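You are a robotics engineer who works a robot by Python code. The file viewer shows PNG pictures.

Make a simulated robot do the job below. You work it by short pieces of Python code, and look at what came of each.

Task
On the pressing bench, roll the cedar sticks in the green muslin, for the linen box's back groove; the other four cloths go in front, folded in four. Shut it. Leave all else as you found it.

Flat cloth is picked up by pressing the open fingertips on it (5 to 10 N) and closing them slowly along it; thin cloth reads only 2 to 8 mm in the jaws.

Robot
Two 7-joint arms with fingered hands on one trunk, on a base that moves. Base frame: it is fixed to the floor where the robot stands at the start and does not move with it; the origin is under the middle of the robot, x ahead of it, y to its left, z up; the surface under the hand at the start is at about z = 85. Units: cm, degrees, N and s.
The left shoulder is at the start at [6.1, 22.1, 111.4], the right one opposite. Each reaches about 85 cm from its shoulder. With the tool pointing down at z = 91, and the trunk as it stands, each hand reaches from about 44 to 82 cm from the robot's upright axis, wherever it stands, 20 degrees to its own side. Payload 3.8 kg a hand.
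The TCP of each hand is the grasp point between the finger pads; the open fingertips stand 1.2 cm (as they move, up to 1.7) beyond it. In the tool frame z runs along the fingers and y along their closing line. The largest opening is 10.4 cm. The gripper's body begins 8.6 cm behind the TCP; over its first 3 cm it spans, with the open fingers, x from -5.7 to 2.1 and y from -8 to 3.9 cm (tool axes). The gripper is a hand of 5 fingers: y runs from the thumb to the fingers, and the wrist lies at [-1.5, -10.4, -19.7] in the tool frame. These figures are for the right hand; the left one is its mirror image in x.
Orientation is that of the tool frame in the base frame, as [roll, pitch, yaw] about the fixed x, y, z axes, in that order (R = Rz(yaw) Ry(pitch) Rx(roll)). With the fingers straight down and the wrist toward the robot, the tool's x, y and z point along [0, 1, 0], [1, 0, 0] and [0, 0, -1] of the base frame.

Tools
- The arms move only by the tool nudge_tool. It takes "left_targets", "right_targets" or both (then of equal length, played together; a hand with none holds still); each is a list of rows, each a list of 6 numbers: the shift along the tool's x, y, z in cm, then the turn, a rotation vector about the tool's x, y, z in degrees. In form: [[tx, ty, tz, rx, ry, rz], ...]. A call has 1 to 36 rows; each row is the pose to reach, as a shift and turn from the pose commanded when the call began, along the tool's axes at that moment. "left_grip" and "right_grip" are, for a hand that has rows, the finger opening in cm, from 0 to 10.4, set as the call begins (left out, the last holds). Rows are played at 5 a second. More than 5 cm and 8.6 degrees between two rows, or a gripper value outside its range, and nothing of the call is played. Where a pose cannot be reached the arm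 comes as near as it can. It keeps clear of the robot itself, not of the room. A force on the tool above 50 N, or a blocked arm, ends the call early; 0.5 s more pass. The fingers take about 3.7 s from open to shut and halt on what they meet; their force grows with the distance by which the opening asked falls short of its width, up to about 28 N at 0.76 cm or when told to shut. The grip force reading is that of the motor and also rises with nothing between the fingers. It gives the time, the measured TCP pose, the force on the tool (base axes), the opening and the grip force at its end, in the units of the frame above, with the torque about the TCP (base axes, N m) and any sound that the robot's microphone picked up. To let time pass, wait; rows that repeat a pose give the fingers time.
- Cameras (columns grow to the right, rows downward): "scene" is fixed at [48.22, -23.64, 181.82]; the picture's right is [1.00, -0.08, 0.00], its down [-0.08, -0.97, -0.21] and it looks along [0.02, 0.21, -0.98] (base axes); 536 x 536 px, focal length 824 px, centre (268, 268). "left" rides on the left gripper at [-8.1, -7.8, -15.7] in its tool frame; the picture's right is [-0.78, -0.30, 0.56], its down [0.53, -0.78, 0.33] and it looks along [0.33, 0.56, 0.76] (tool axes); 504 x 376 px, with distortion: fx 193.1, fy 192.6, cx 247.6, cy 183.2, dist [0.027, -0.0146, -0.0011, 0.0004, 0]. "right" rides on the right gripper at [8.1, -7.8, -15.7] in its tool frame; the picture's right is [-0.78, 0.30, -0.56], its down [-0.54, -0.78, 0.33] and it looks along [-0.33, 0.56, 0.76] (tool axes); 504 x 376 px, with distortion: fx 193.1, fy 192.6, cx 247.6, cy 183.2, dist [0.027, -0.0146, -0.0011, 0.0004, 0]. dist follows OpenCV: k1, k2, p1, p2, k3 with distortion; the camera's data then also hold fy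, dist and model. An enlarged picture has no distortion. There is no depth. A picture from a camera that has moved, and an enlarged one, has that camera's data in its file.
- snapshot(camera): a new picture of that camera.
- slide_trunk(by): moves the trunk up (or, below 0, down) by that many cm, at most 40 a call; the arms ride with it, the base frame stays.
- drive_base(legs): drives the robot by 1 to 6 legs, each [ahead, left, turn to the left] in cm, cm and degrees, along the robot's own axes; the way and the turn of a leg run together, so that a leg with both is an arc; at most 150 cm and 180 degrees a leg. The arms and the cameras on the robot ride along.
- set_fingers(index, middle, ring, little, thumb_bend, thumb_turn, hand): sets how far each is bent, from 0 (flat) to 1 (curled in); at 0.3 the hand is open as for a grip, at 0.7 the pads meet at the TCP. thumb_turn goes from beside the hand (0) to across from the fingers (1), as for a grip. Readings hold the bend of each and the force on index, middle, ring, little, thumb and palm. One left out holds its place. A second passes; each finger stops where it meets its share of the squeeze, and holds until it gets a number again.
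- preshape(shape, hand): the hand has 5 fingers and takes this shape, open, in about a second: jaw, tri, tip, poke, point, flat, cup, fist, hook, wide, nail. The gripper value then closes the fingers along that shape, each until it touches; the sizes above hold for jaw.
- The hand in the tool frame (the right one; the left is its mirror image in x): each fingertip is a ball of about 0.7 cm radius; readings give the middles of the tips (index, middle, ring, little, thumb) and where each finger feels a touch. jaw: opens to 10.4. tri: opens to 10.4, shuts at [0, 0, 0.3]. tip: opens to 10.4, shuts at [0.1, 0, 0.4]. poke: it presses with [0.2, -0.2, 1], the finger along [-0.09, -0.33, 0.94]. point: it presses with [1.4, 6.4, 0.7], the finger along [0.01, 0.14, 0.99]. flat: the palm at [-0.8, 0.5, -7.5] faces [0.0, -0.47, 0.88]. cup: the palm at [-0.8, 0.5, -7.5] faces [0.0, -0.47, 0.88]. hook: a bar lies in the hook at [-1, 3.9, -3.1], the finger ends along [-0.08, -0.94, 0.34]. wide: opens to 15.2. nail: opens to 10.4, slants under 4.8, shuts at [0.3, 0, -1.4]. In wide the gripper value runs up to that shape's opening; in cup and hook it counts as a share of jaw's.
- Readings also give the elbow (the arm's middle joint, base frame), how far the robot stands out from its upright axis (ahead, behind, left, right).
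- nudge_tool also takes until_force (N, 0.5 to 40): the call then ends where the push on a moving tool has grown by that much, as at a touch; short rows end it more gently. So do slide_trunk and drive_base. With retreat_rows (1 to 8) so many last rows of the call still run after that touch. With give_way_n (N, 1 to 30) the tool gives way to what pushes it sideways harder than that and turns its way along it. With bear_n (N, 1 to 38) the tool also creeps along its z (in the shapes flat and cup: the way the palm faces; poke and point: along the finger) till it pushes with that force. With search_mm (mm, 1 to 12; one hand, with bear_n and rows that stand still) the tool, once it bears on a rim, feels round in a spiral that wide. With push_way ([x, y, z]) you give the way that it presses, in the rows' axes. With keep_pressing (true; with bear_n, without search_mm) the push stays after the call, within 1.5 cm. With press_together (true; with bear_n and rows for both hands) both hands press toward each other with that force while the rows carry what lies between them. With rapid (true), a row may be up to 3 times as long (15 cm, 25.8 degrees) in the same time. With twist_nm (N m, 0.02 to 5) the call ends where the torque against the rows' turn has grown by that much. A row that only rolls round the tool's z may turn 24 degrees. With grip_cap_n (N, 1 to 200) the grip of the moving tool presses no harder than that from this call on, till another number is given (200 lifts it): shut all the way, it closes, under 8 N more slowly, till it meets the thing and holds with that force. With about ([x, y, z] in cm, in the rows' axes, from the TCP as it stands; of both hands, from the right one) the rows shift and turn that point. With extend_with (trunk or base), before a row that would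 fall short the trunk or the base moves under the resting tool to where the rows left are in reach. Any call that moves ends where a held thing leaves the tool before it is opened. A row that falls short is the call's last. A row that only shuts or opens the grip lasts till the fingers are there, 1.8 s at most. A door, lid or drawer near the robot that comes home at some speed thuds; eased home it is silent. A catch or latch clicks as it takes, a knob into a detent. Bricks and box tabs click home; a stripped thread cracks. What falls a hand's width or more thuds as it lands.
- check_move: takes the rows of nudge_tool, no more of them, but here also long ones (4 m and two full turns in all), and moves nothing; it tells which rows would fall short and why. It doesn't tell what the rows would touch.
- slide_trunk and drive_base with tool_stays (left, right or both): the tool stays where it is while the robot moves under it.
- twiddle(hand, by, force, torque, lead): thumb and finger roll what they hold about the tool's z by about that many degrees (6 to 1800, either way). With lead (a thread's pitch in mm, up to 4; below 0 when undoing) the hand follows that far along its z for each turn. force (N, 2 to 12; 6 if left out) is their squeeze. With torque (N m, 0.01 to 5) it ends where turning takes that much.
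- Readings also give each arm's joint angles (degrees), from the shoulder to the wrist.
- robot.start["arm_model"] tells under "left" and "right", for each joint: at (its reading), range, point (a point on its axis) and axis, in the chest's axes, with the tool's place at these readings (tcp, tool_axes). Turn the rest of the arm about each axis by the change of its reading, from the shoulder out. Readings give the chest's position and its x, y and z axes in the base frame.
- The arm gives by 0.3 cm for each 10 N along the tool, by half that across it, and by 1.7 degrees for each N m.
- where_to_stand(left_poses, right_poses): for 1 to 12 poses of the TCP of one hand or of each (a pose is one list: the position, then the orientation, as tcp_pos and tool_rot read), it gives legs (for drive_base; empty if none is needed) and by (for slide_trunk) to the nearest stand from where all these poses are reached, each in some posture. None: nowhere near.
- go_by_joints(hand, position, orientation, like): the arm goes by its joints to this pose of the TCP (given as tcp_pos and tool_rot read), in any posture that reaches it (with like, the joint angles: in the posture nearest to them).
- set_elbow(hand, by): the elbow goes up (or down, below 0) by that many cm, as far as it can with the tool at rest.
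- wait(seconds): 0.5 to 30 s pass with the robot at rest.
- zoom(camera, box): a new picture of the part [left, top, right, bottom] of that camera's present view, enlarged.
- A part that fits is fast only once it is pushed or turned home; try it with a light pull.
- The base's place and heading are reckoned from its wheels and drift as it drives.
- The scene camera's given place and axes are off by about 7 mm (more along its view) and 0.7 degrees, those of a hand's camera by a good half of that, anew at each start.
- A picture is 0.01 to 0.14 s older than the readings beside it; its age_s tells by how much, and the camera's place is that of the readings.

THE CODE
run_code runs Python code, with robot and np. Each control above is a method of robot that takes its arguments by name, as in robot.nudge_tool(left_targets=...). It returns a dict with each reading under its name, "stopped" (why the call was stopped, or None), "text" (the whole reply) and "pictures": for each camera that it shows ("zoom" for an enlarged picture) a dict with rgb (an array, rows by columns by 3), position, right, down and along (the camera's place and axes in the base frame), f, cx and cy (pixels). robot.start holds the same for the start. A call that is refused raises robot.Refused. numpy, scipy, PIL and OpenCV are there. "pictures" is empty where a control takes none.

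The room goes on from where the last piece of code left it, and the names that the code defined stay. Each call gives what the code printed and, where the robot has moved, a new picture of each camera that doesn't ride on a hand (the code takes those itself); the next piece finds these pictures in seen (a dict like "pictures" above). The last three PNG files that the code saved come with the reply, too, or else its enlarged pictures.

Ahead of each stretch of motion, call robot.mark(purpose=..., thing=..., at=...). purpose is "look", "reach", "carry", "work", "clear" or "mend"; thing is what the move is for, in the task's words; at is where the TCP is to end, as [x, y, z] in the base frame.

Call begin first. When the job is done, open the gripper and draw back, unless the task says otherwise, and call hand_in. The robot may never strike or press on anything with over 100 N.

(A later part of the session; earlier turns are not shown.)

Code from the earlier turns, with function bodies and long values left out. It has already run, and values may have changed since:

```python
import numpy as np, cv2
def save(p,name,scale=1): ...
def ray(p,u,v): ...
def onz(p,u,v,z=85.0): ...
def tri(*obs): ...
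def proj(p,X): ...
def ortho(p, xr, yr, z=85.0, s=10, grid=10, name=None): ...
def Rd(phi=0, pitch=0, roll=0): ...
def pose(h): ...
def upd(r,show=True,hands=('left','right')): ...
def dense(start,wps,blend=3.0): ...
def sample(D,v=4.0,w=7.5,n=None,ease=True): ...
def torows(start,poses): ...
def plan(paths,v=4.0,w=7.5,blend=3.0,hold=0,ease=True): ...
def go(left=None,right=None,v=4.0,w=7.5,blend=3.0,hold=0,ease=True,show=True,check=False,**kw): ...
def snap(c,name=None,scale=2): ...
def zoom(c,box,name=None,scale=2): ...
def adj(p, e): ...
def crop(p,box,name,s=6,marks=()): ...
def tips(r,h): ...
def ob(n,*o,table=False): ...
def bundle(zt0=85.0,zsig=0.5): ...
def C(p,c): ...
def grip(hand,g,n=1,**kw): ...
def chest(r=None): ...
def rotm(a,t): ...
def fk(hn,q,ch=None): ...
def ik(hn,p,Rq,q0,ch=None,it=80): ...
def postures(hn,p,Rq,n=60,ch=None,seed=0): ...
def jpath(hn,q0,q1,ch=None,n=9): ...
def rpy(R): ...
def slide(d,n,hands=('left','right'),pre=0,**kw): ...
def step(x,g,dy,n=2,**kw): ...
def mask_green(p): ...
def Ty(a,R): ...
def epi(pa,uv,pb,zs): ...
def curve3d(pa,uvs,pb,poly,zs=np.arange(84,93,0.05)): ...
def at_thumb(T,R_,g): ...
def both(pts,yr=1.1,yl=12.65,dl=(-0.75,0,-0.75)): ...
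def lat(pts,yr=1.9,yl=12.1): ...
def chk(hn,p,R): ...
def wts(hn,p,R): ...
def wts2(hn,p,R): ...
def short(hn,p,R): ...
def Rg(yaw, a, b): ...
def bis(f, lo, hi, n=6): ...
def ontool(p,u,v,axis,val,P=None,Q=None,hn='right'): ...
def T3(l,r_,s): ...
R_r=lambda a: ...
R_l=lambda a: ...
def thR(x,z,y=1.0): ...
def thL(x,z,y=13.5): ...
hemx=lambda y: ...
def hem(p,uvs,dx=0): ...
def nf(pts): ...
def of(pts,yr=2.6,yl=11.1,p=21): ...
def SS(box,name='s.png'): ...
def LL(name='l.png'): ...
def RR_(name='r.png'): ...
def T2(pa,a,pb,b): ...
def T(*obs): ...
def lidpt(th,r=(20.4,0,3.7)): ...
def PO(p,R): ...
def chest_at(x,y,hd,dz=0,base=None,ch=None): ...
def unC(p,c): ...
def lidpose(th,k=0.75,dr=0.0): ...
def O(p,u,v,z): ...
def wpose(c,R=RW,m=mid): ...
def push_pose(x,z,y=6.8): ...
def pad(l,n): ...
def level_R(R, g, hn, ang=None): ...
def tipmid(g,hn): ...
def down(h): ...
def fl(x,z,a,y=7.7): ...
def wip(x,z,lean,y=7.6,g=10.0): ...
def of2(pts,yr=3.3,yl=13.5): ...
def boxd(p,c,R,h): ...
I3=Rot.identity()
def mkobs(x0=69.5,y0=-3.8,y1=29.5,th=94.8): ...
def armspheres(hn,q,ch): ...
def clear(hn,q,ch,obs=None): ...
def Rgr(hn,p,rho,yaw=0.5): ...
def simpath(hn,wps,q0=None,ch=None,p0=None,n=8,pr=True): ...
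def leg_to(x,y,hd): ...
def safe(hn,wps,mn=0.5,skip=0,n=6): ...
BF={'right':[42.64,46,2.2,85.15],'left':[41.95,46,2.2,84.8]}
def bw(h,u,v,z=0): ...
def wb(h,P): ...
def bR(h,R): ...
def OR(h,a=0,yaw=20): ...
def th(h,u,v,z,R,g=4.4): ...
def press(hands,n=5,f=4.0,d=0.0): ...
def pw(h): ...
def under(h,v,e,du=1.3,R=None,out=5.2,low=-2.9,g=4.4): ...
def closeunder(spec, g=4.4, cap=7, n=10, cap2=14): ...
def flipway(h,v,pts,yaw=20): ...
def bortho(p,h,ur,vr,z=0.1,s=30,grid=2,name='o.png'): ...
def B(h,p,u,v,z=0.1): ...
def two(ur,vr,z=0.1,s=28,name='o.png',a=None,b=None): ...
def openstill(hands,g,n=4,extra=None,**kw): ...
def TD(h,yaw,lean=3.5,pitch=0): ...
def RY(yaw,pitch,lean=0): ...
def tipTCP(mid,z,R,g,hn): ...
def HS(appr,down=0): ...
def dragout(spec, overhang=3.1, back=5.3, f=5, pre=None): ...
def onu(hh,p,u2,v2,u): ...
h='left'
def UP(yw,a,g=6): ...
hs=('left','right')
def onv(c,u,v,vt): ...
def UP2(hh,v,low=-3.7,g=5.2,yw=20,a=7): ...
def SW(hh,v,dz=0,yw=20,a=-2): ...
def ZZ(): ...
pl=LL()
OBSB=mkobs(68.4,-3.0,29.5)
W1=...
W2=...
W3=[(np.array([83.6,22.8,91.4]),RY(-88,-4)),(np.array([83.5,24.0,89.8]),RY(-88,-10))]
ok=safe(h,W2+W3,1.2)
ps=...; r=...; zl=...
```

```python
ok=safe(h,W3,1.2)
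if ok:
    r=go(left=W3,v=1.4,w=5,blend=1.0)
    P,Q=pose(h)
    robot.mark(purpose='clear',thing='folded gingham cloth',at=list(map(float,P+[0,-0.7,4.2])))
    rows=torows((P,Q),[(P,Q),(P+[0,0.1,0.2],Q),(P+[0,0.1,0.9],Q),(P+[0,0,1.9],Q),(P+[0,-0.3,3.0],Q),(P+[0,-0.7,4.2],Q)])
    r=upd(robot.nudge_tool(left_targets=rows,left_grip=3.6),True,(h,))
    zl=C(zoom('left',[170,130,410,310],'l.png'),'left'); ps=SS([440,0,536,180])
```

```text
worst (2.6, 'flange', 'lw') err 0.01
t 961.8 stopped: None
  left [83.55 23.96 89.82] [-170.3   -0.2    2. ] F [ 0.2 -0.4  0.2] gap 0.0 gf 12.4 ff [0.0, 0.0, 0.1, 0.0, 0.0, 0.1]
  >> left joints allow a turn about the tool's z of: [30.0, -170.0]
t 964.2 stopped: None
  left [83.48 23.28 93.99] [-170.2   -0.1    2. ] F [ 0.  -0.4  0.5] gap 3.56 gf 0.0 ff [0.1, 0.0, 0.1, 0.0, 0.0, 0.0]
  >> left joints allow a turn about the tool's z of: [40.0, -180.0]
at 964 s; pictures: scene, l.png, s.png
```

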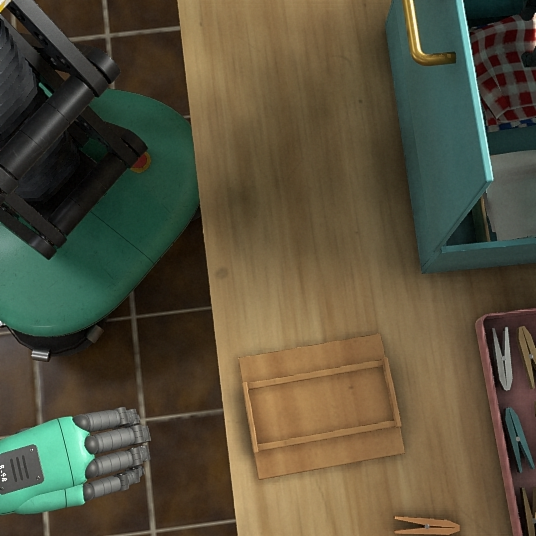

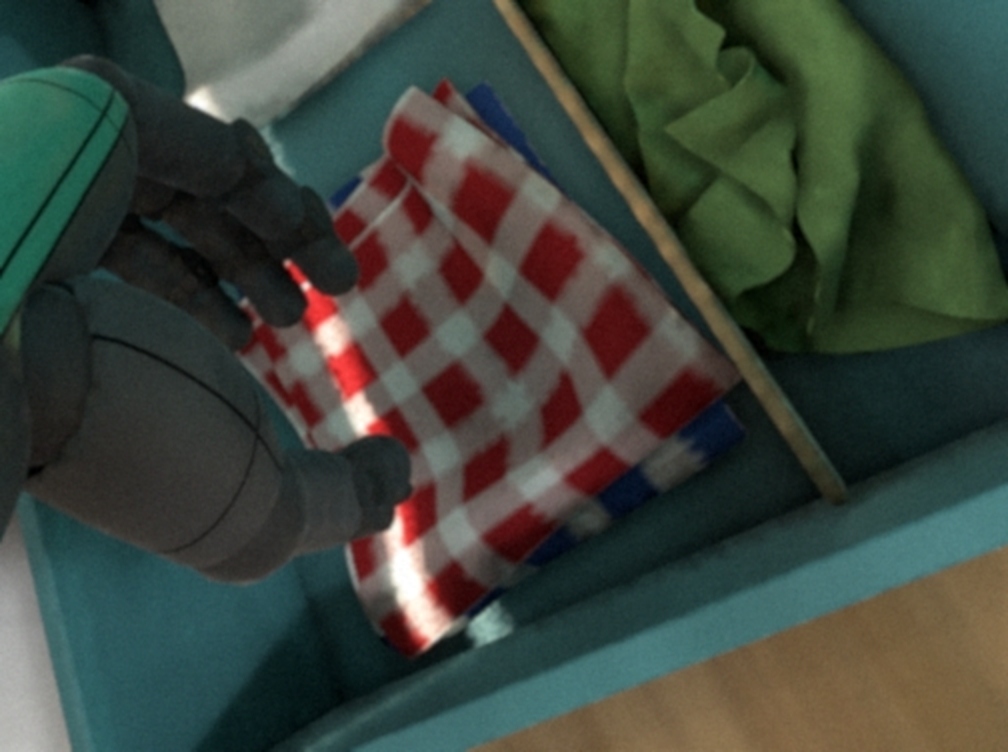

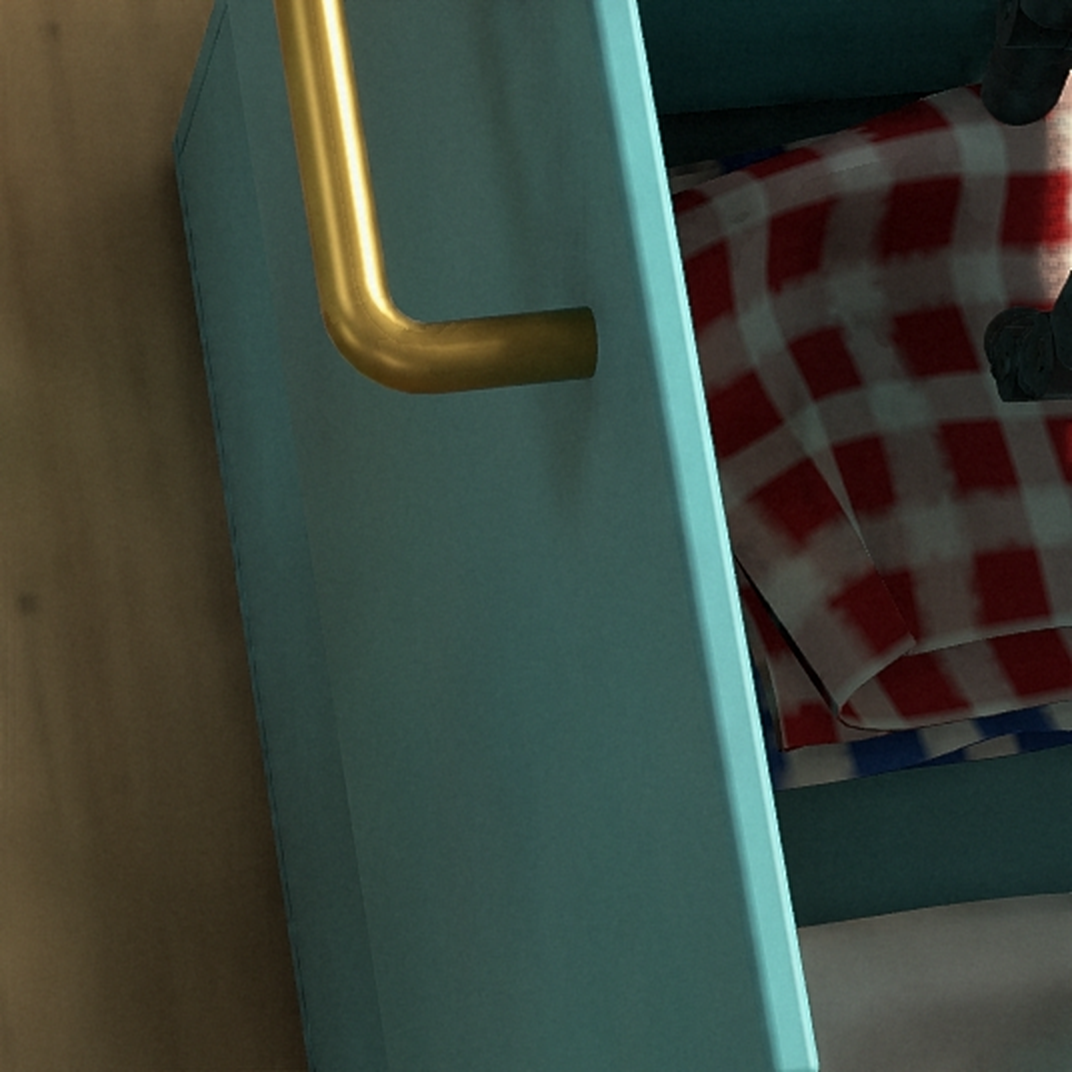

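```python
W5=[(np.array([83.4,22.0,100]),RY(-88,-2)),(np.array([82.5,24.5,107]),RY(-84,15)),(np.array([78,38.5,108]),RY(-58,28)),(np.array([73,46,106]),RY(-32,30))]
r=go(left=W5,check=True); ok=safe(h,W5,1.0)
if ok and 'short' not in r['text']:
    robot.mark(purpose='clear',thing='linen box',at=[73,46,106])
    r=go(left=W5,v=3.6,w=7.5,blend=4)
    pl=LL('l0.png')
    robot.mark(purpose='reach',thing='pink cloth',at=[82,77,88])
    r=upd(robot.drive_base(legs=[leg_to(2.0,59,2.2)],tool_stays='left'))
    print(r['robot x, y, heading'],r['left_joint angles'],r['left_elbow'])
    pl=LL(); pr=RR_()
```

```text
13 rows: every row is in reach
left fingertips at the last pose, as now bent (base frame): [[74.7, 44.2, 106.9], [75.6, 45.7, 106.9], [76.4, 47.0, 107.2], [76.7, 48.7, 108.4], [71.2, 47.1, 104.5]]
worst (4.9, 'cam', 'lid') err 0.03
t 967.3 stopped: None
  left [ 72.97  46.01 106.04] [150.   -0.1  57.8] F [-0.1 -0.4  0.3] gap 3.56 gf 0.0 ff [0.0, 0.0, 0.0, 0.1, 0.1, 0.0]
  >> left joints allow a turn about the tool's z of: [0.0, 0.0]
t 974.1 stopped: None
  left [ 73.51  45.55 105.95] [150.1   0.   57.4] F [0.4 0.  0.3] gap 3.56 gf 0.0 ff [0.0, 0.1, 0.1, 0.1, 0.0, 0.0]
  right [52.57 36.79 97.8 ] [154.8  -0.1 146.3] F [0.1 0.2 0.1] gap 4.2 gf 0.0 ff [0.0, 0.0, 0.0, 0.1, 0.1, 0.1]
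[2.69, 59.22, 1.7] [101.4, 2.1, -102.0, 55.4, 57.3, -24.0, 48.8] [35.4, 80.38, 120.98]
at 974 s; pictures: scene, l0.png, l.png, r.png
```

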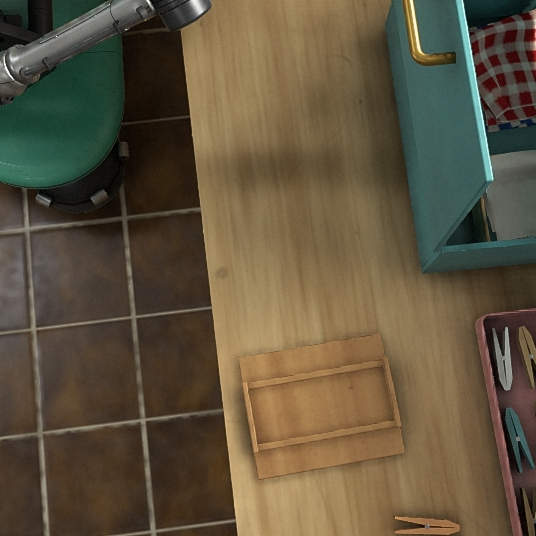

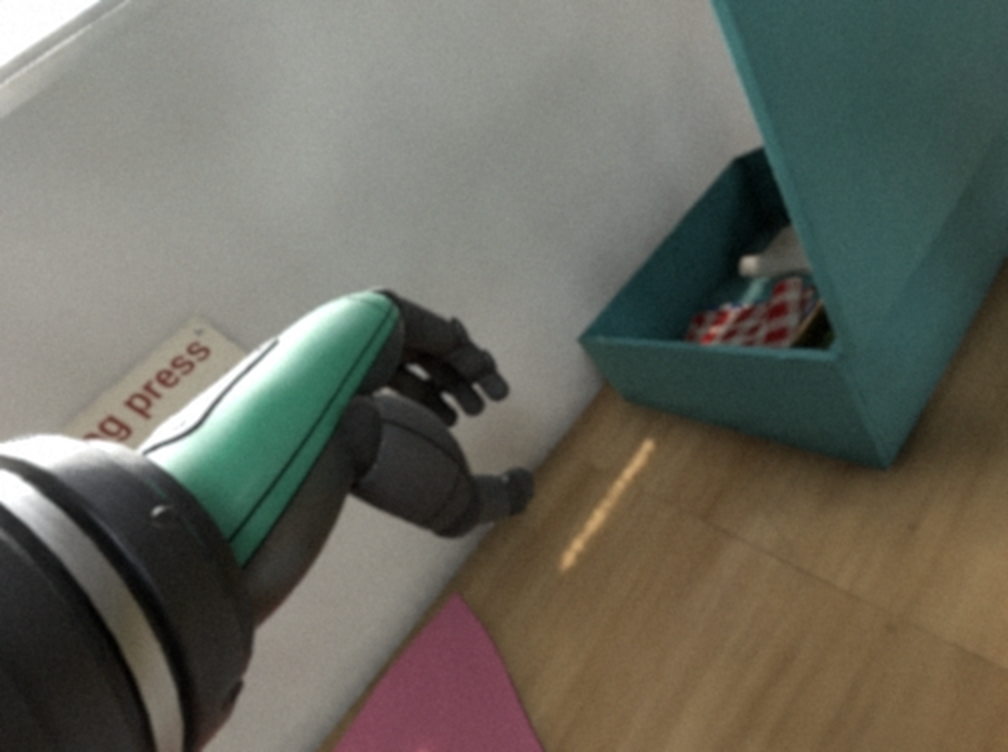

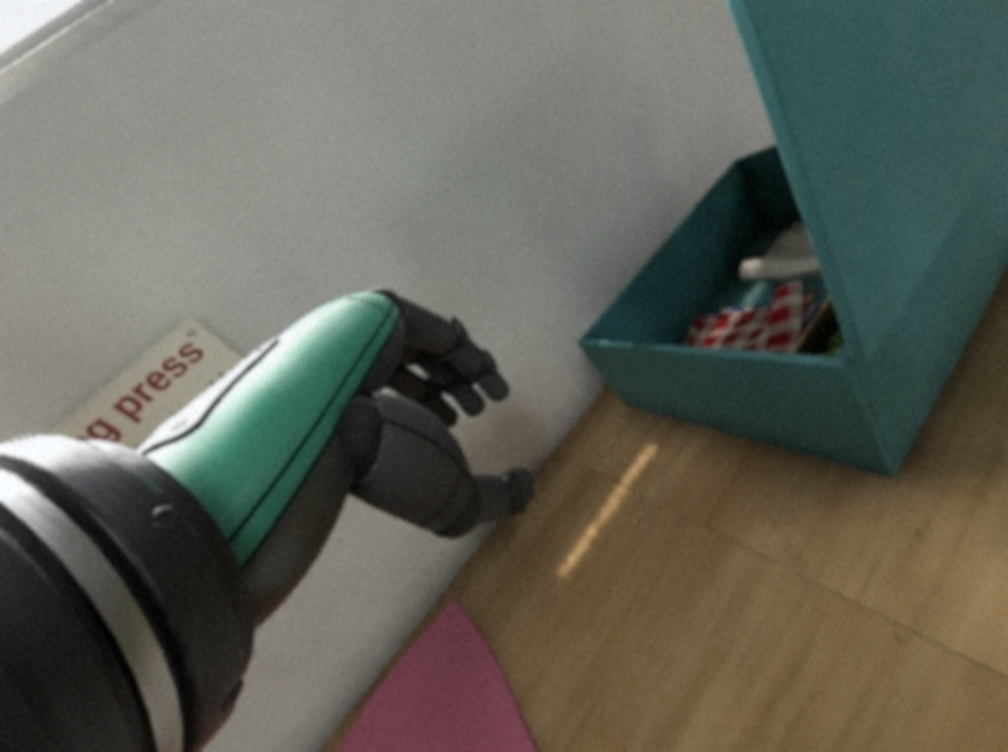

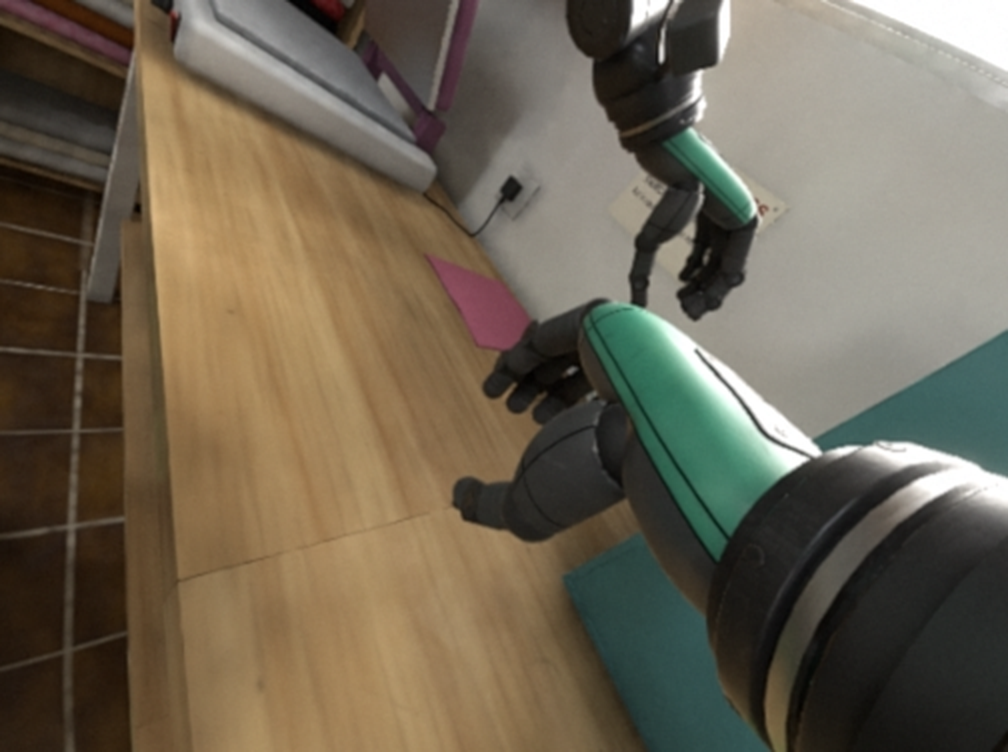

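```python
for n_,(a,b) in dict(seam=(178,580),e1=(162,380),e2=(150,220),e3=(188,745),pNL=(426,254),pNR=(477,346),box=(563,576),pressNR=(175,60)).items():
    print(n_,O(pr,a,b,84.9),B('right',pr,a,b,0.0))
print(O(pl,892,476,84.8),O(pl,455,600,85.0))
```

```text
seam [43.02 37.29 84.9 ] [ 1.03 -8.76  0.  ]
e1 [42.18 49.29 84.9 ] [0.66 3.27 0.  ]
e2 [41.11 65.55 84.9 ] [ 0.21 19.55  0.  ]
e3 [43.3  30.83 84.9 ] [  1.06 -15.22   0.  ]
pNL [74.16 79.64 84.9 ] [33.78 32.36  0.  ]
pNR [75.14 59.7  84.9 ] [33.99 12.41  0.  ]
box [70.43 30.42 84.9 ] [ 28.16 -16.67   0.  ]
pressNR [ 42.34 102.68  84.9 ] [ 2.86 56.61  0.  ]
[68.5  29.77 84.8 ] [92.85 60.18 85.  ]
at 974 s; pictures: none, as the robot has not moved
```

```python
BF['right'][0]=41.9; BF['left'][0]=40.95
OBSB=mkobs(68.6,-3.0,29.9); OBSB['press']=(np.array([63.5,126.5,90.0]),I3,np.array([23,24,5.3]))
WL=[(bw('left',37,20,14),OR('left',-30,24)),th('left',38.6,29.9,4.5,OR('left',-28))]
WR=[(bw('right',20,5,12),OR('right',-32,36)),th('right',38.6,14.9,4.5,OR('right',-28))]
r=go(left=WL,right=WR,check=True); ok=safe('left',WL,2) and safe('right',WR,2); simpath('left',WL); simpath('right',WR)
if ok and 'short' not in r['text']:
    r=go(left=WL,right=WR,v=3.6,w=7,blend=5,left_grip=4.4,right_grip=4.4)
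    pl=LL(); pr=RR_(); two((28,58),(6,38),0.3,s=19)
```

```text
12 rows: every row is in reach
left fingertips at the last pose, as now bent (base frame): [[82.7, 76.0, 92.4], [83.2, 77.6, 92.2], [83.5, 79.2, 92.2], [83.4, 81.1, 93.1], [78.6, 77.3, 89.6]]
right fingertips at the last pose, as now bent (base frame): [[84.4, 64.2, 92.7], [85.0, 62.6, 92.5], [85.4, 61.0, 92.6], [85.4, 59.2, 93.4], [79.8, 62.4, 89.4]]
worst (8.2, 'flange', 'bench') err 0.0
worst (8.3, 'flange', 'bench') err 0.02
[77.2 67.4 98.8] [ 88.  30. -94.  68.  33. -16.  69.] 0.0 [ 32.  94. 115.] (15.9, 'flange', 'bench')
[80.7 77.  91.2] [ 80.  28. -95.  48.  30.  -1.  68.] 0.0 [ 32.  93. 111.] (8.2, 'flange', 'bench')
[61.7 51.8 96.9] [ 23.  17.  -9. 105.  50. -52.  -7.] 0.0 [19. 30. 93.] (12.7, 'fore', 'bench')
[82.2 62.9 91.3] [ 68. -10. -19.  22.  35. -13. -14.] 0.01 [ 34.  44. 108.] (8.3, 'flange', 'bench')
t 977.2 stopped: None
  left [80.56 76.99 91.23] [145.4   9.3  74.2] F [ 0.5 -0.2  0.1] gap 4.23 gf 0.1 ff [0.0, 0.1, 0.0, 0.0, 0.0, 0.0]
  right [82.04 62.8  91.32] [145.5  -9.3 110.3] F [0.4 0.2 0.2] gap 4.2 gf 0.0 ff [0.1, 0.0, 0.0, 0.0, 0.0, 0.1]
  >> left joints allow a turn about the tool's z of: [20.0, -90.0]
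  >> right joints allow a turn about the tool's z of: [0.0, 0.0]
at 977 s; pictures: scene, l.png, r.png, o.png
```

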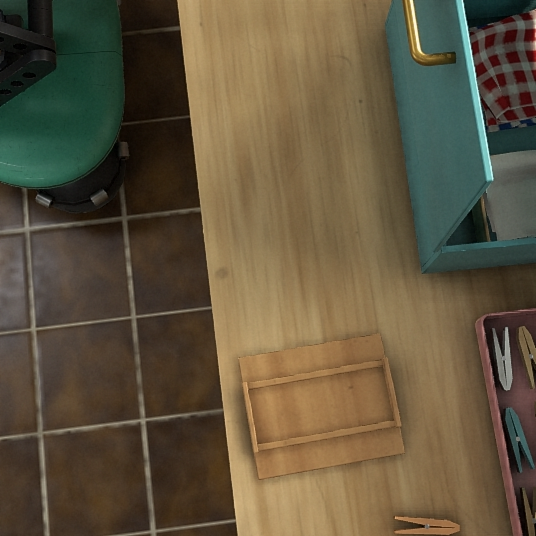

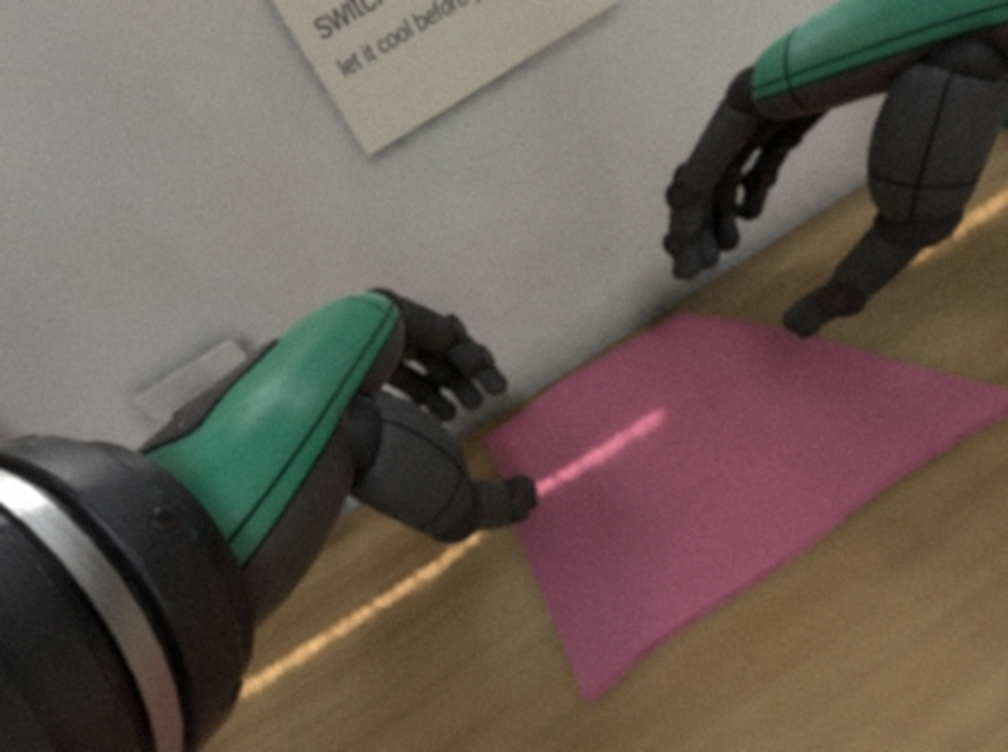

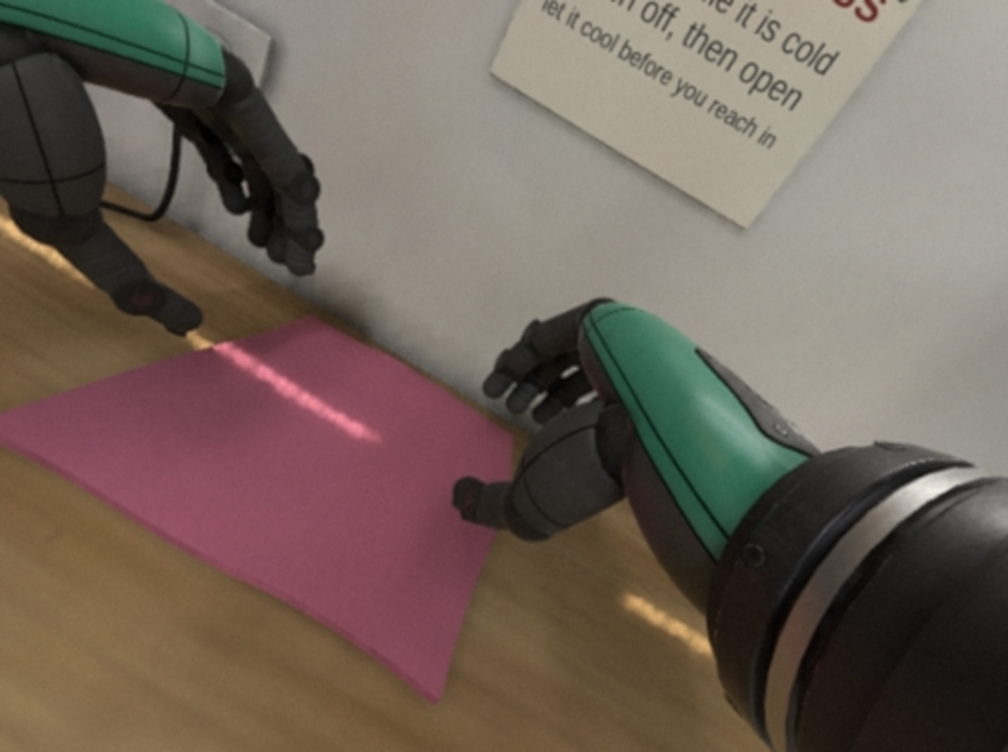

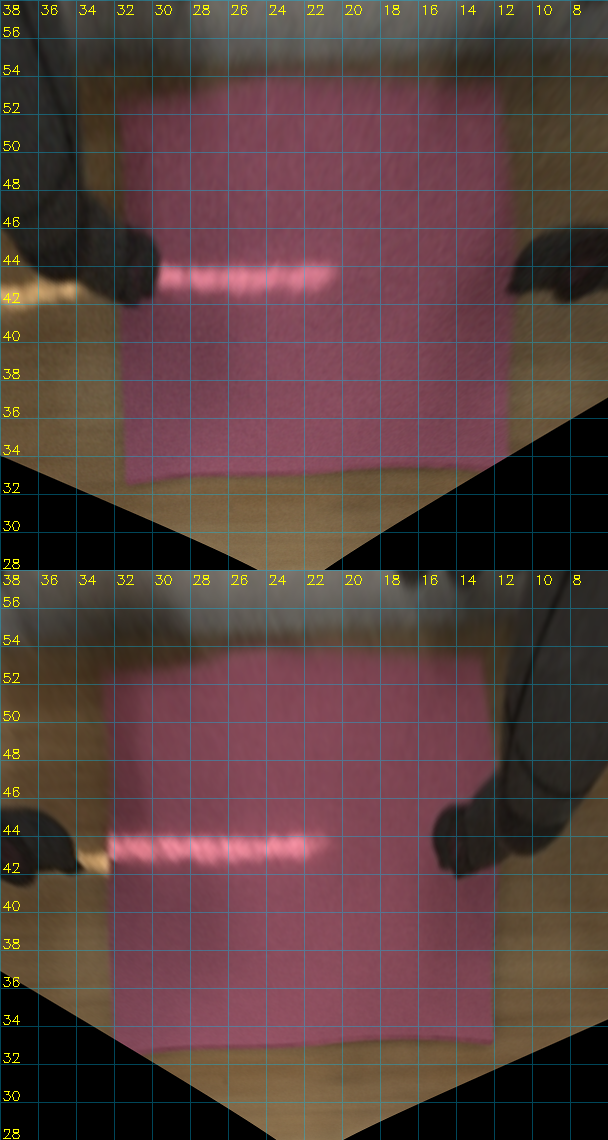

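```python
W={'left':[th('left',38.1,29.0,1.6,OR('left',-27))],'right':[th('right',38.4,14.7,1.7,OR('right',-27))]}
r=go(**W,v=2.0)
r=upd(robot.nudge_tool(left_targets=[[0]*6]*4,right_targets=[[0]*6]*4,bear_n=5,push_way=pw('left')),True,hs)
for hh in hs: print(hh,wb(hh,tips(r,hh)[4]))
d={'left':bw('left',-34.9,-6)-bw('left',0,0),'right':bw('right',-35.2,-6)-bw('right',0,0)}
rows={hh+'_targets':[list(map(float,pose(hh)[1].inv().apply(d[hh]*t)))+[0,0,0] for t in (lambda s:(s-np.sin(2*np.pi*s)/(2*np.pi)*0.6))(np.linspace(0,1,23)[1:])] for hh in hs}
r=robot.check_move(**rows); print(r['text'])
if 'short' not in r['text']:
    robot.mark(purpose='work',thing='pink cloth (slide it to the edge)',at=list(map(float,pose('left')[0]+d['left'])))
    r=upd(robot.nudge_tool(**rows,bear_n=5,push_way=pw('left')),True,hs)
    for hh in hs: print(hh,wb(hh,tips(r,hh)[4]))
    pl=LL(); pr=RR_(); two((-6,24),(0,32),0.3,s=19)
```

```text
t 979.0 stopped: None
  left [80.2  76.19 88.42] [144.9   9.3  74.1] F [ 0.3 -0.3  0.2] gap 4.23 gf 0.2 ff [0.1, 0.1, 0.0, 0.0, 0.1, 0.0]
  right [81.84 62.8  89.23] [144.6  -9.  109.9] F [0.4 0.5 0.1] gap 4.2 gf 0.1 ff [0.0, 0.1, 0.1, 0.0, 0.0, 0.0]
  >> right hand out of reach, approached as far as the arm can: row 3 (row 3: the arm is stretched; short by 0.6 cm and 0.0 degrees)
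  >> left joints allow a turn about the tool's z of: [20.0, -90.0]
  >> right joints allow a turn about the tool's z of: [0.0, 0.0]
t 979.9 stopped: None
  left [80.24 76.1  87.91] [144.9   9.3  74.1] F [-0.3  0.4  2. ] gap 4.23 gf 0.1 ff [0.0, 0.1, 0.0, 0.0, 0.1, 0.0]
  right [81.62 62.83 88.81] [144.6  -8.9 110. ] F [0.3 0.4 0.3] gap 4.2 gf 0.1 ff [0.0, 0.0, 0.1, 0.0, 0.0, 0.0]
  >> right hand out of reach, approached as far as the arm can: row 3 (row 3: the arm is stretched; short by 0.0 cm and 0.0 degrees)
  >> left joints allow a turn about the tool's z of: [20.0, -90.0]
  >> right joints allow a turn about the tool's z of: [0.0, 0.0]
left [38.19 28.94  1.24]
right [38.12 14.83  1.98]
every row is in reach
left fingertips at the last pose, as now bent (base frame): [[48.0, 67.5, 89.0], [48.4, 69.1, 88.7], [48.8, 70.7, 88.8], [48.6, 72.6, 89.6], [43.4, 68.9, 85.7]]
right fingertips at the last pose, as now bent (base frame): [[49.1, 56.8, 90.2], [49.8, 55.2, 90.0], [50.1, 53.6, 90.1], [50.2, 51.7, 90.9], [44.6, 55.0, 86.9]]
t 980.6 stopped: None
  left [79.57 75.91 87.82] [144.9   9.3  74.1] F [ 1.  -0.3  1.2] gap 4.26 gf 0.2 ff [0.0, 0.0, 0.1, 0.1, 0.0, 0.0]
  right [81.61 62.81 88.79] [144.6  -9.  109.9] F [0.4 0.5 0.3] gap 4.2 gf 0.1 ff [0.0, 0.0, 0.0, 0.0, 0.0, 0.1]
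  >> right hand out of reach, approached as far as the arm can: row 1 (row 1: the arm is stretched; short by 0.6 cm and 0.0 degrees)
  >> left joints allow a turn about the tool's z of: [30.0, -90.0]
  >> right joints allow a turn about the tool's z of: [0.0, 0.0]
left [37.65 28.78  1.18]
right [38.11 14.81  1.96]
at 981 s; pictures: scene, l.png, r.png, o.png
```

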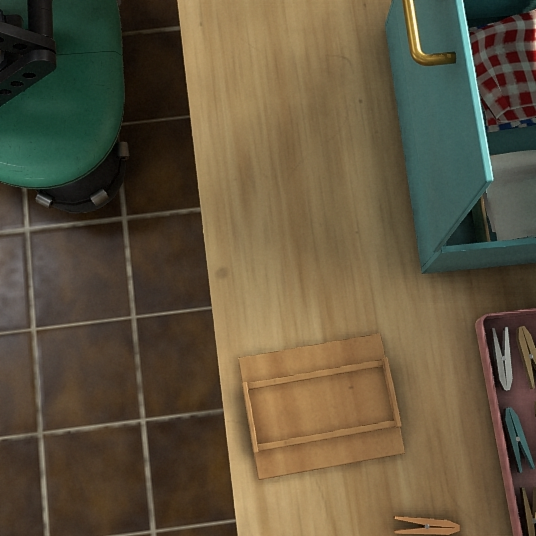

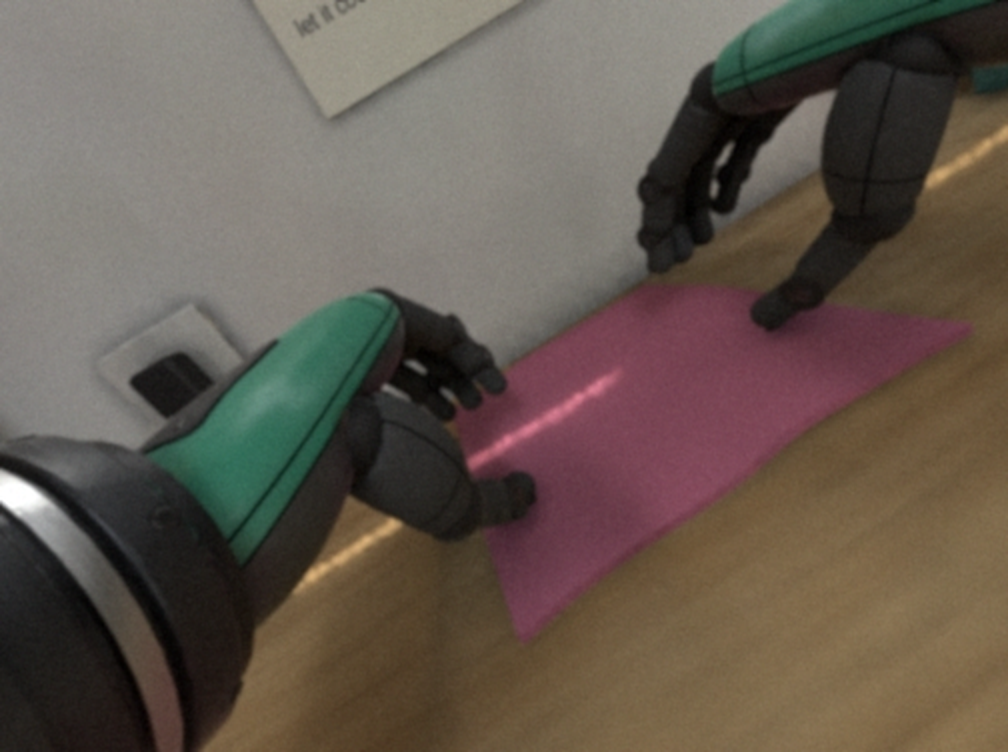

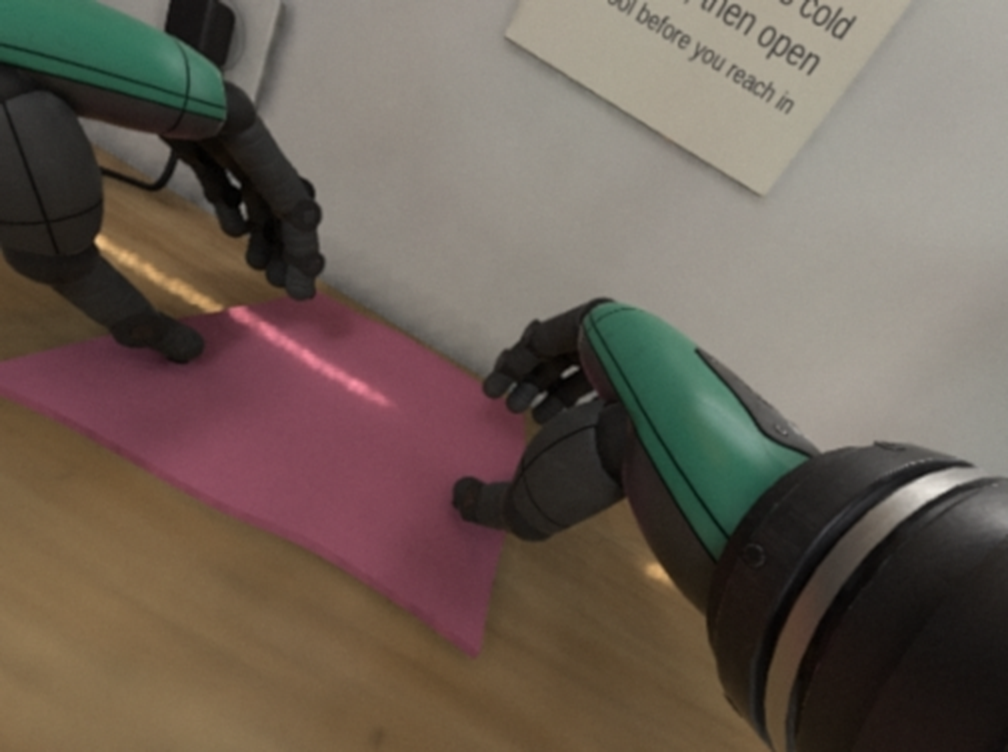

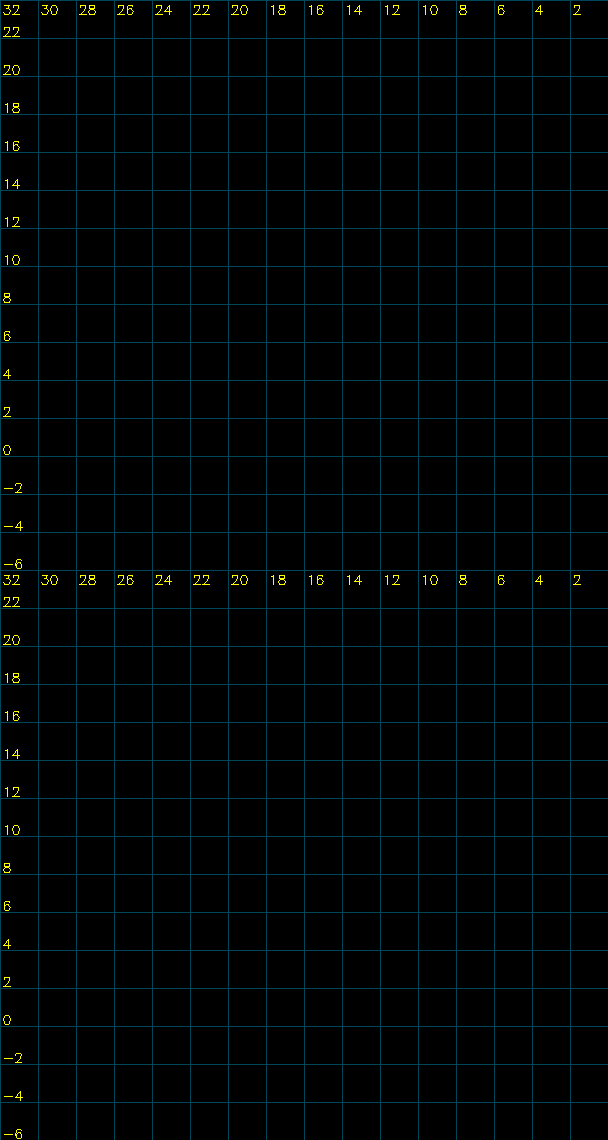

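```python
for a,uu in [(-20,37.5),(-16,37.5),(-20,37.2)]:
    print(a,uu,end=' '); go(right=[th('right',uu,14.7,0.7,OR('right',a,18))],check=True)
```

```text
-20 37.5 1 rows: every row is in reach
right fingertips at the last pose, as now bent (base frame): [[82.9, 63.8, 89.4], [83.5, 62.2, 89.3], [83.8, 60.6, 89.4], [83.7, 58.8, 90.2], [78.7, 62.1, 85.5]]
-16 37.5 3 rows: every row is in reach
right fingertips at the last pose, as now bent (base frame): [[82.6, 63.8, 89.7], [83.2, 62.2, 89.6], [83.5, 60.6, 89.8], [83.3, 58.8, 90.5], [78.7, 62.1, 85.5]]
-20 37.2 1 rows: every row is in reach
right fingertips at the last pose, as now bent (base frame): [[82.6, 63.8, 89.4], [83.2, 62.2, 89.3], [83.5, 60.6, 89.4], [83.4, 58.8, 90.2], [78.4, 62.1, 85.5]]
at 981 s; pictures: scene
```

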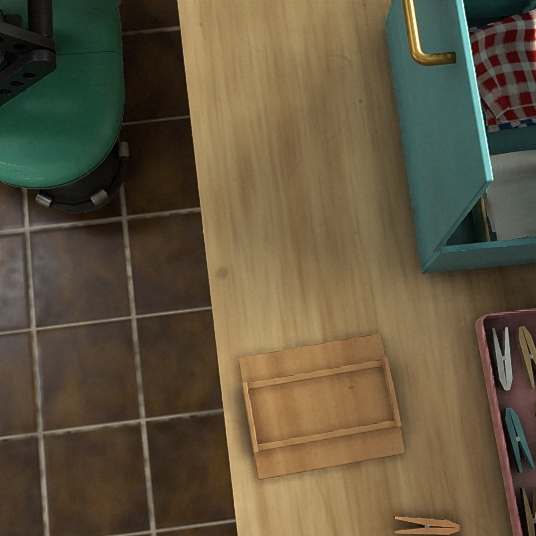

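```python
W=[th('right',37.4,14.7,1.6,OR('right',-20,18))]
if safe('right',W,2):
    r=go(right=W,v=1.0,w=5)
    r=upd(robot.nudge_tool(left_targets=[[0]*6]*4,right_targets=[[0]*6]*4,bear_n=5,push_way=pw('left')),True,hs)
    for hh in hs: print(hh,wb(hh,tips(r,hh)[4]))
    if 'short' not in r['text'] and min(r['left_contact_force'][2],r['right_contact_force'][2])>2.5:
        d={'left':bw('left',-34.4,-6)-bw('left',0,0),'right':bw('right',-35.2,-6)-bw('right',0,0)}
        rows={hh+'_targets':[list(map(float,pose(hh)[1].inv().apply(d[hh]*t)))+[0,0,0] for t in (lambda s:(s-np.sin(2*np.pi*s)/(2*np.pi)*0.6))(np.linspace(0,1,23)[1:])] for hh in hs}
        r=upd(robot.nudge_tool(**rows,bear_n=5,push_way=pw('left')),True,hs)
        for hh in hs: print(hh,wb(hh,tips(r,hh)[4]))
        pl=LL(); pr=RR_(); two((-6,24),(0,32),0.3,s=19)
```

```text
worst (4.4, 'flange', 'bench') err 0.03
t 983.1 stopped: None
  right [80.64 62.6  88.62] [138.5  -6.2 109.1] F [0.  0.3 1.1] gap 4.2 gf 0.1 ff [0.0, 0.0, 0.0, 0.1, 0.0, 0.1]
  >> right joints allow a turn about the tool's z of: [0.0, 0.0]
t 984.2 stopped: None
  left [79.5  75.89 87.81] [144.5   8.7  74.2] F [0.5 0.1 3.8] gap 4.42 gf 0.1 ff [0.0, 0.0, 0.0, 0.0, 0.0, 0.1]
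  right [80.67 62.67 88.43] [138.4  -6.1 109.1] F [-0.9 -0.3  4.2] gap 4.4 gf 0.1 ff [0.0, 0.0, 0.0, 0.1, 0.1, 0.1]
  >> left joints allow a turn about the tool's z of: [30.0, -90.0]
  >> right joints allow a turn about the tool's z of: [0.0, 0.0]
left [37.52 28.81  1.11]
right [37.4  14.84  1.39]
t 989.1 stopped: None
  left [45.38 68.53 88.09] [144.5   9.1  74.5] F [ 0.7 -0.2  1.8] gap 4.45 gf 0.0 ff [0.1, 0.0, 0.1, 0.0, 0.0, 0.1]
  right [45.83 55.25 88.27] [138.2  -6.1 109.2] F [1.3 0.8 7.1] gap 4.79 gf 0.1 ff [0.0, 0.0, 0.1, 0.1, 0.1, 0.0]
  >> left joints allow a turn about the tool's z of: [50.0, -80.0]
  >> right joints allow a turn about the tool's z of: [0.0, -310.0]
left [ 3.04 22.69  1.38]
right [2.13 8.62 1.18]
at 989 s; pictures: scene, l.png, r.png, o.png
```

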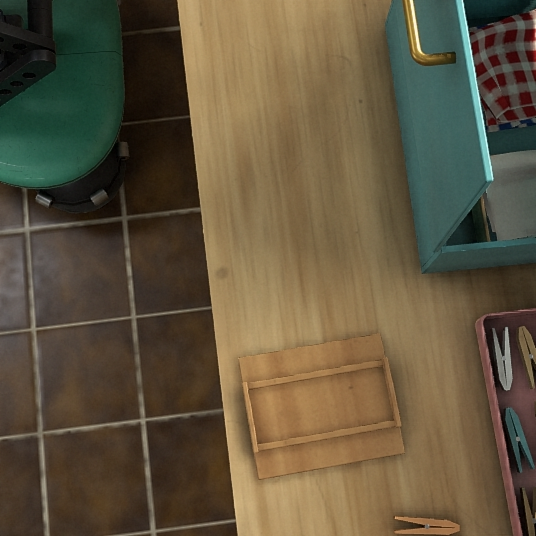

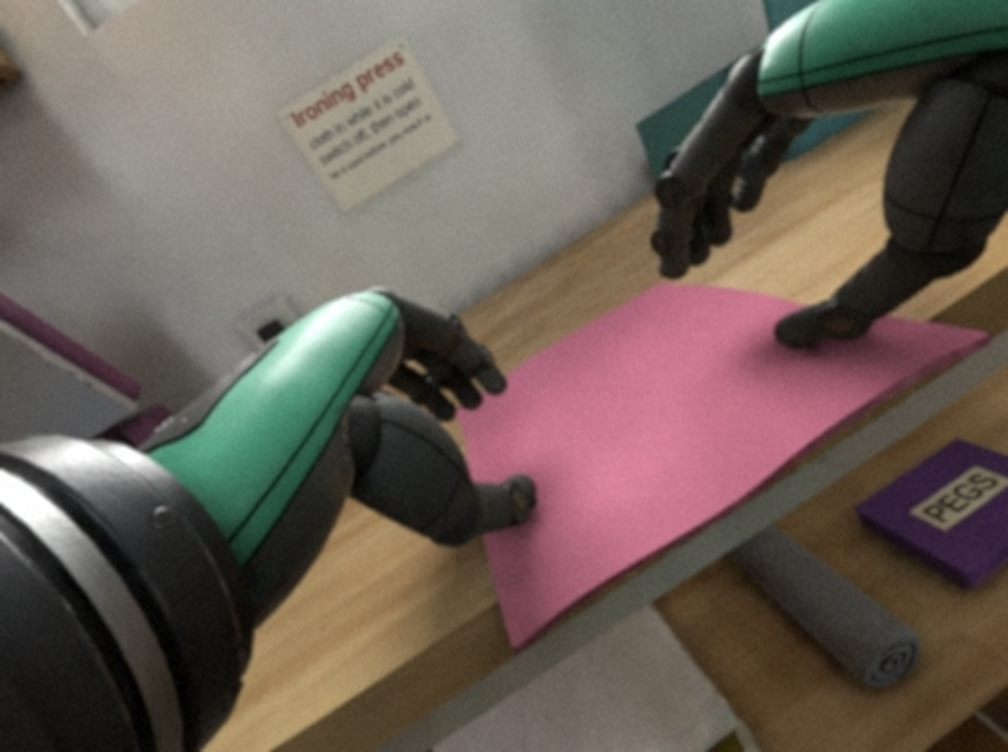

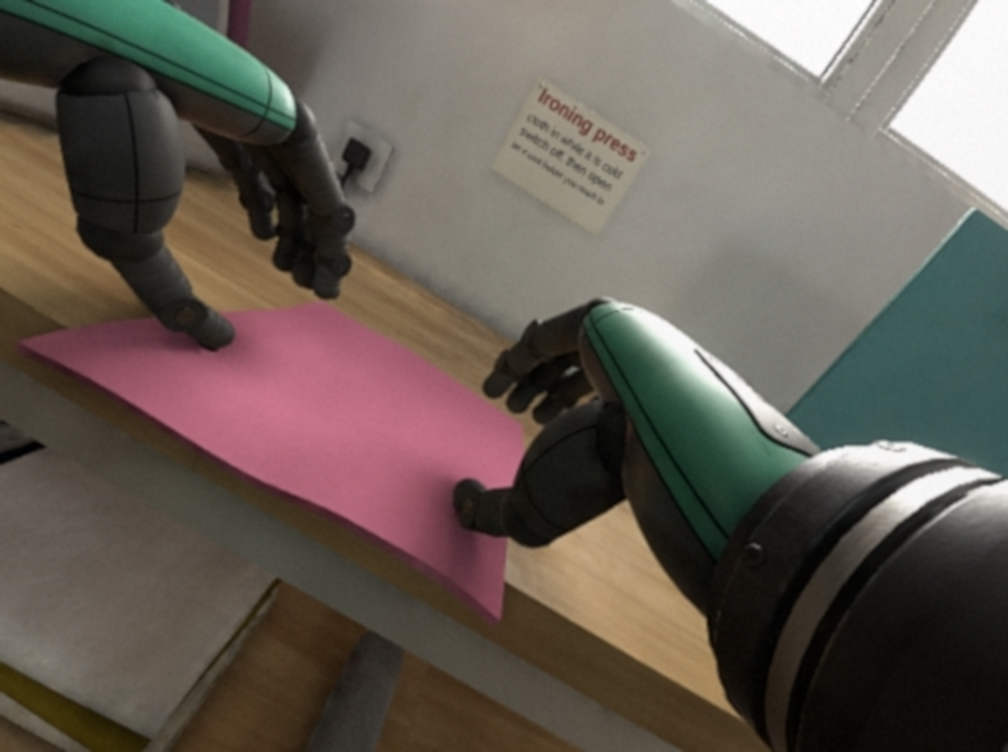

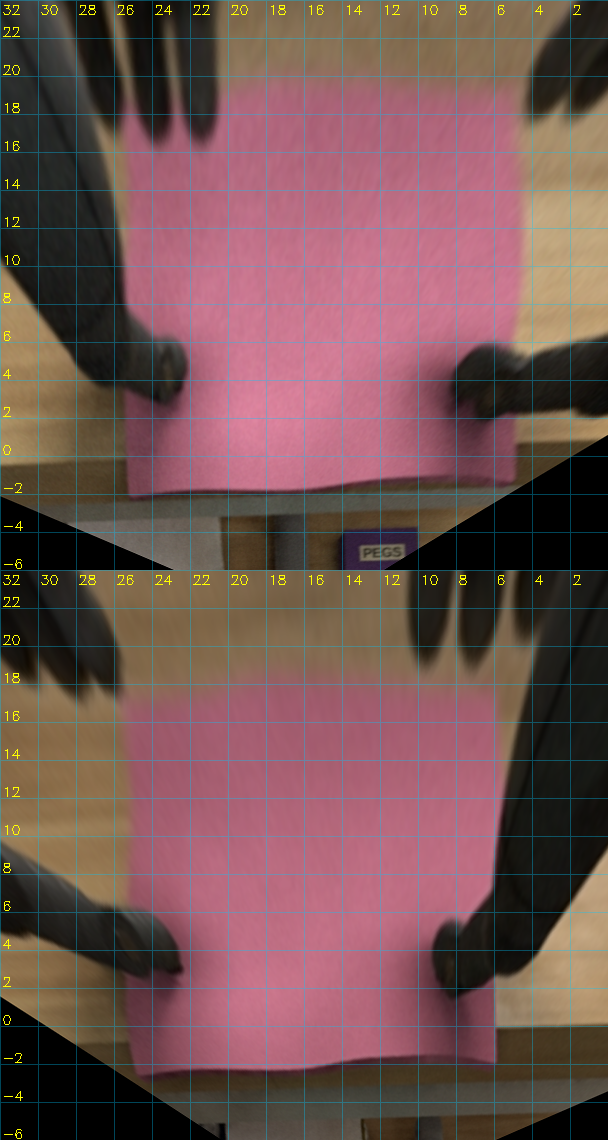

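```python
r=slide({'left':bw('left',-0.8,0)-bw('left',0,0),'right':bw('right',-0.95,0)-bw('right',0,0)},2,hs,bear_n=5,push_way=pw('left'))
g=4.8; V={'left':22.9,'right':8.6}
def UP3(hh,v,low=-2.9,g=4.8,yw=20):
    P,Q=pose(hh)
    W=[(P+[0,0,1.6],Q),th(hh,-3.6,v,2.6,OR(hh,-14,yw),g),th(hh,-4.9,v,0.0,OR(hh,-4,yw),g),th(hh,-4.3,v,low,OR(hh,2,yw),g)]
    W2=[th(hh,-1.0,v,low+0.1,OR(hh,3,yw),g),th(hh,-0.95,v,-1.6,OR(hh,3,yw),g),th(hh,-1.2,v,-0.5,OR(hh,2,yw),g)]
    return W,W2
A={hh:UP3(hh,V[hh]) for hh in hs}
r=go(left=A['left'][0]+A['left'][1],right=A['right'][0]+A['right'][1],v=1.5,blend=0.6,check=True)
if 'short' not in r['text']:
    robot.mark(purpose='reach',thing='pink cloth, near hem',at=list(map(float,bw('left',-0.8,22.9,0.8))))
    r=go(left=A['left'][0],right=A['right'][0],v=2.2,w=7,blend=1.2,left_grip=g,right_grip=g)
    zl=C(zoom('left',[170,130,410,310],'l.png'),'left'); zr=C(zoom('right',[94,130,334,310],'r.png'),'right')
```

```text
t 990.1 stopped: None
  left [44.58 68.48 88.04] [144.5   9.1  74.5] F [ 1.6 -0.4  2.9] gap 4.37 gf 0.1 ff [0.1, 0.0, 0.0, 0.0, 0.0, 0.1]
  right [44.9  55.17 88.2 ] [138.2  -6.1 109.3] F [1.1 0.6 5.4] gap 4.48 gf 0.0 ff [0.1, 0.0, 0.0, 0.1, 0.0, 0.0]
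  >> left joints allow a turn about the tool's z of: [50.0, -80.0]
  >> right joints allow a turn about the tool's z of: [0.0, -310.0]
   torque left [0.04, 0.11, 0.04] None
   torque right [-0.1, 0.06, -0.07] None
14 rows: every row is in reach
left fingertips at the last pose, as now bent (base frame): [[41.4, 67.4, 89.4], [42.0, 69.0, 89.5], [42.3, 70.6, 89.7], [41.7, 72.4, 90.4], [39.0, 68.9, 84.3]]
right fingertips at the last pose, as now bent (base frame): [[42.7, 56.3, 89.5], [43.4, 54.7, 89.6], [43.6, 53.1, 89.8], [43.3, 51.2, 90.5], [40.3, 54.6, 84.4]]
t 992.3 stopped: None
  left [36.88 68.39 84.76] [117.2  -0.8  71.9] F [0.7 0.1 0.2] gap 4.84 gf 0.1 ff [0.0, 0.1, 0.0, 0.0, 0.0, 0.0]
  right [38.28 54.95 84.73] [117.3   1.  112.2] F [0.2 0.8 0.2] gap 4.84 gf 0.1 ff [0.0, 0.1, 0.1, 0.0, 0.1, 0.0]
  >> left joints allow a turn about the tool's z of: [260.0, -70.0]
  >> right joints allow a turn about the tool's z of: [10.0, -80.0]
at 992 s; pictures: scene, l.png, r.png
```

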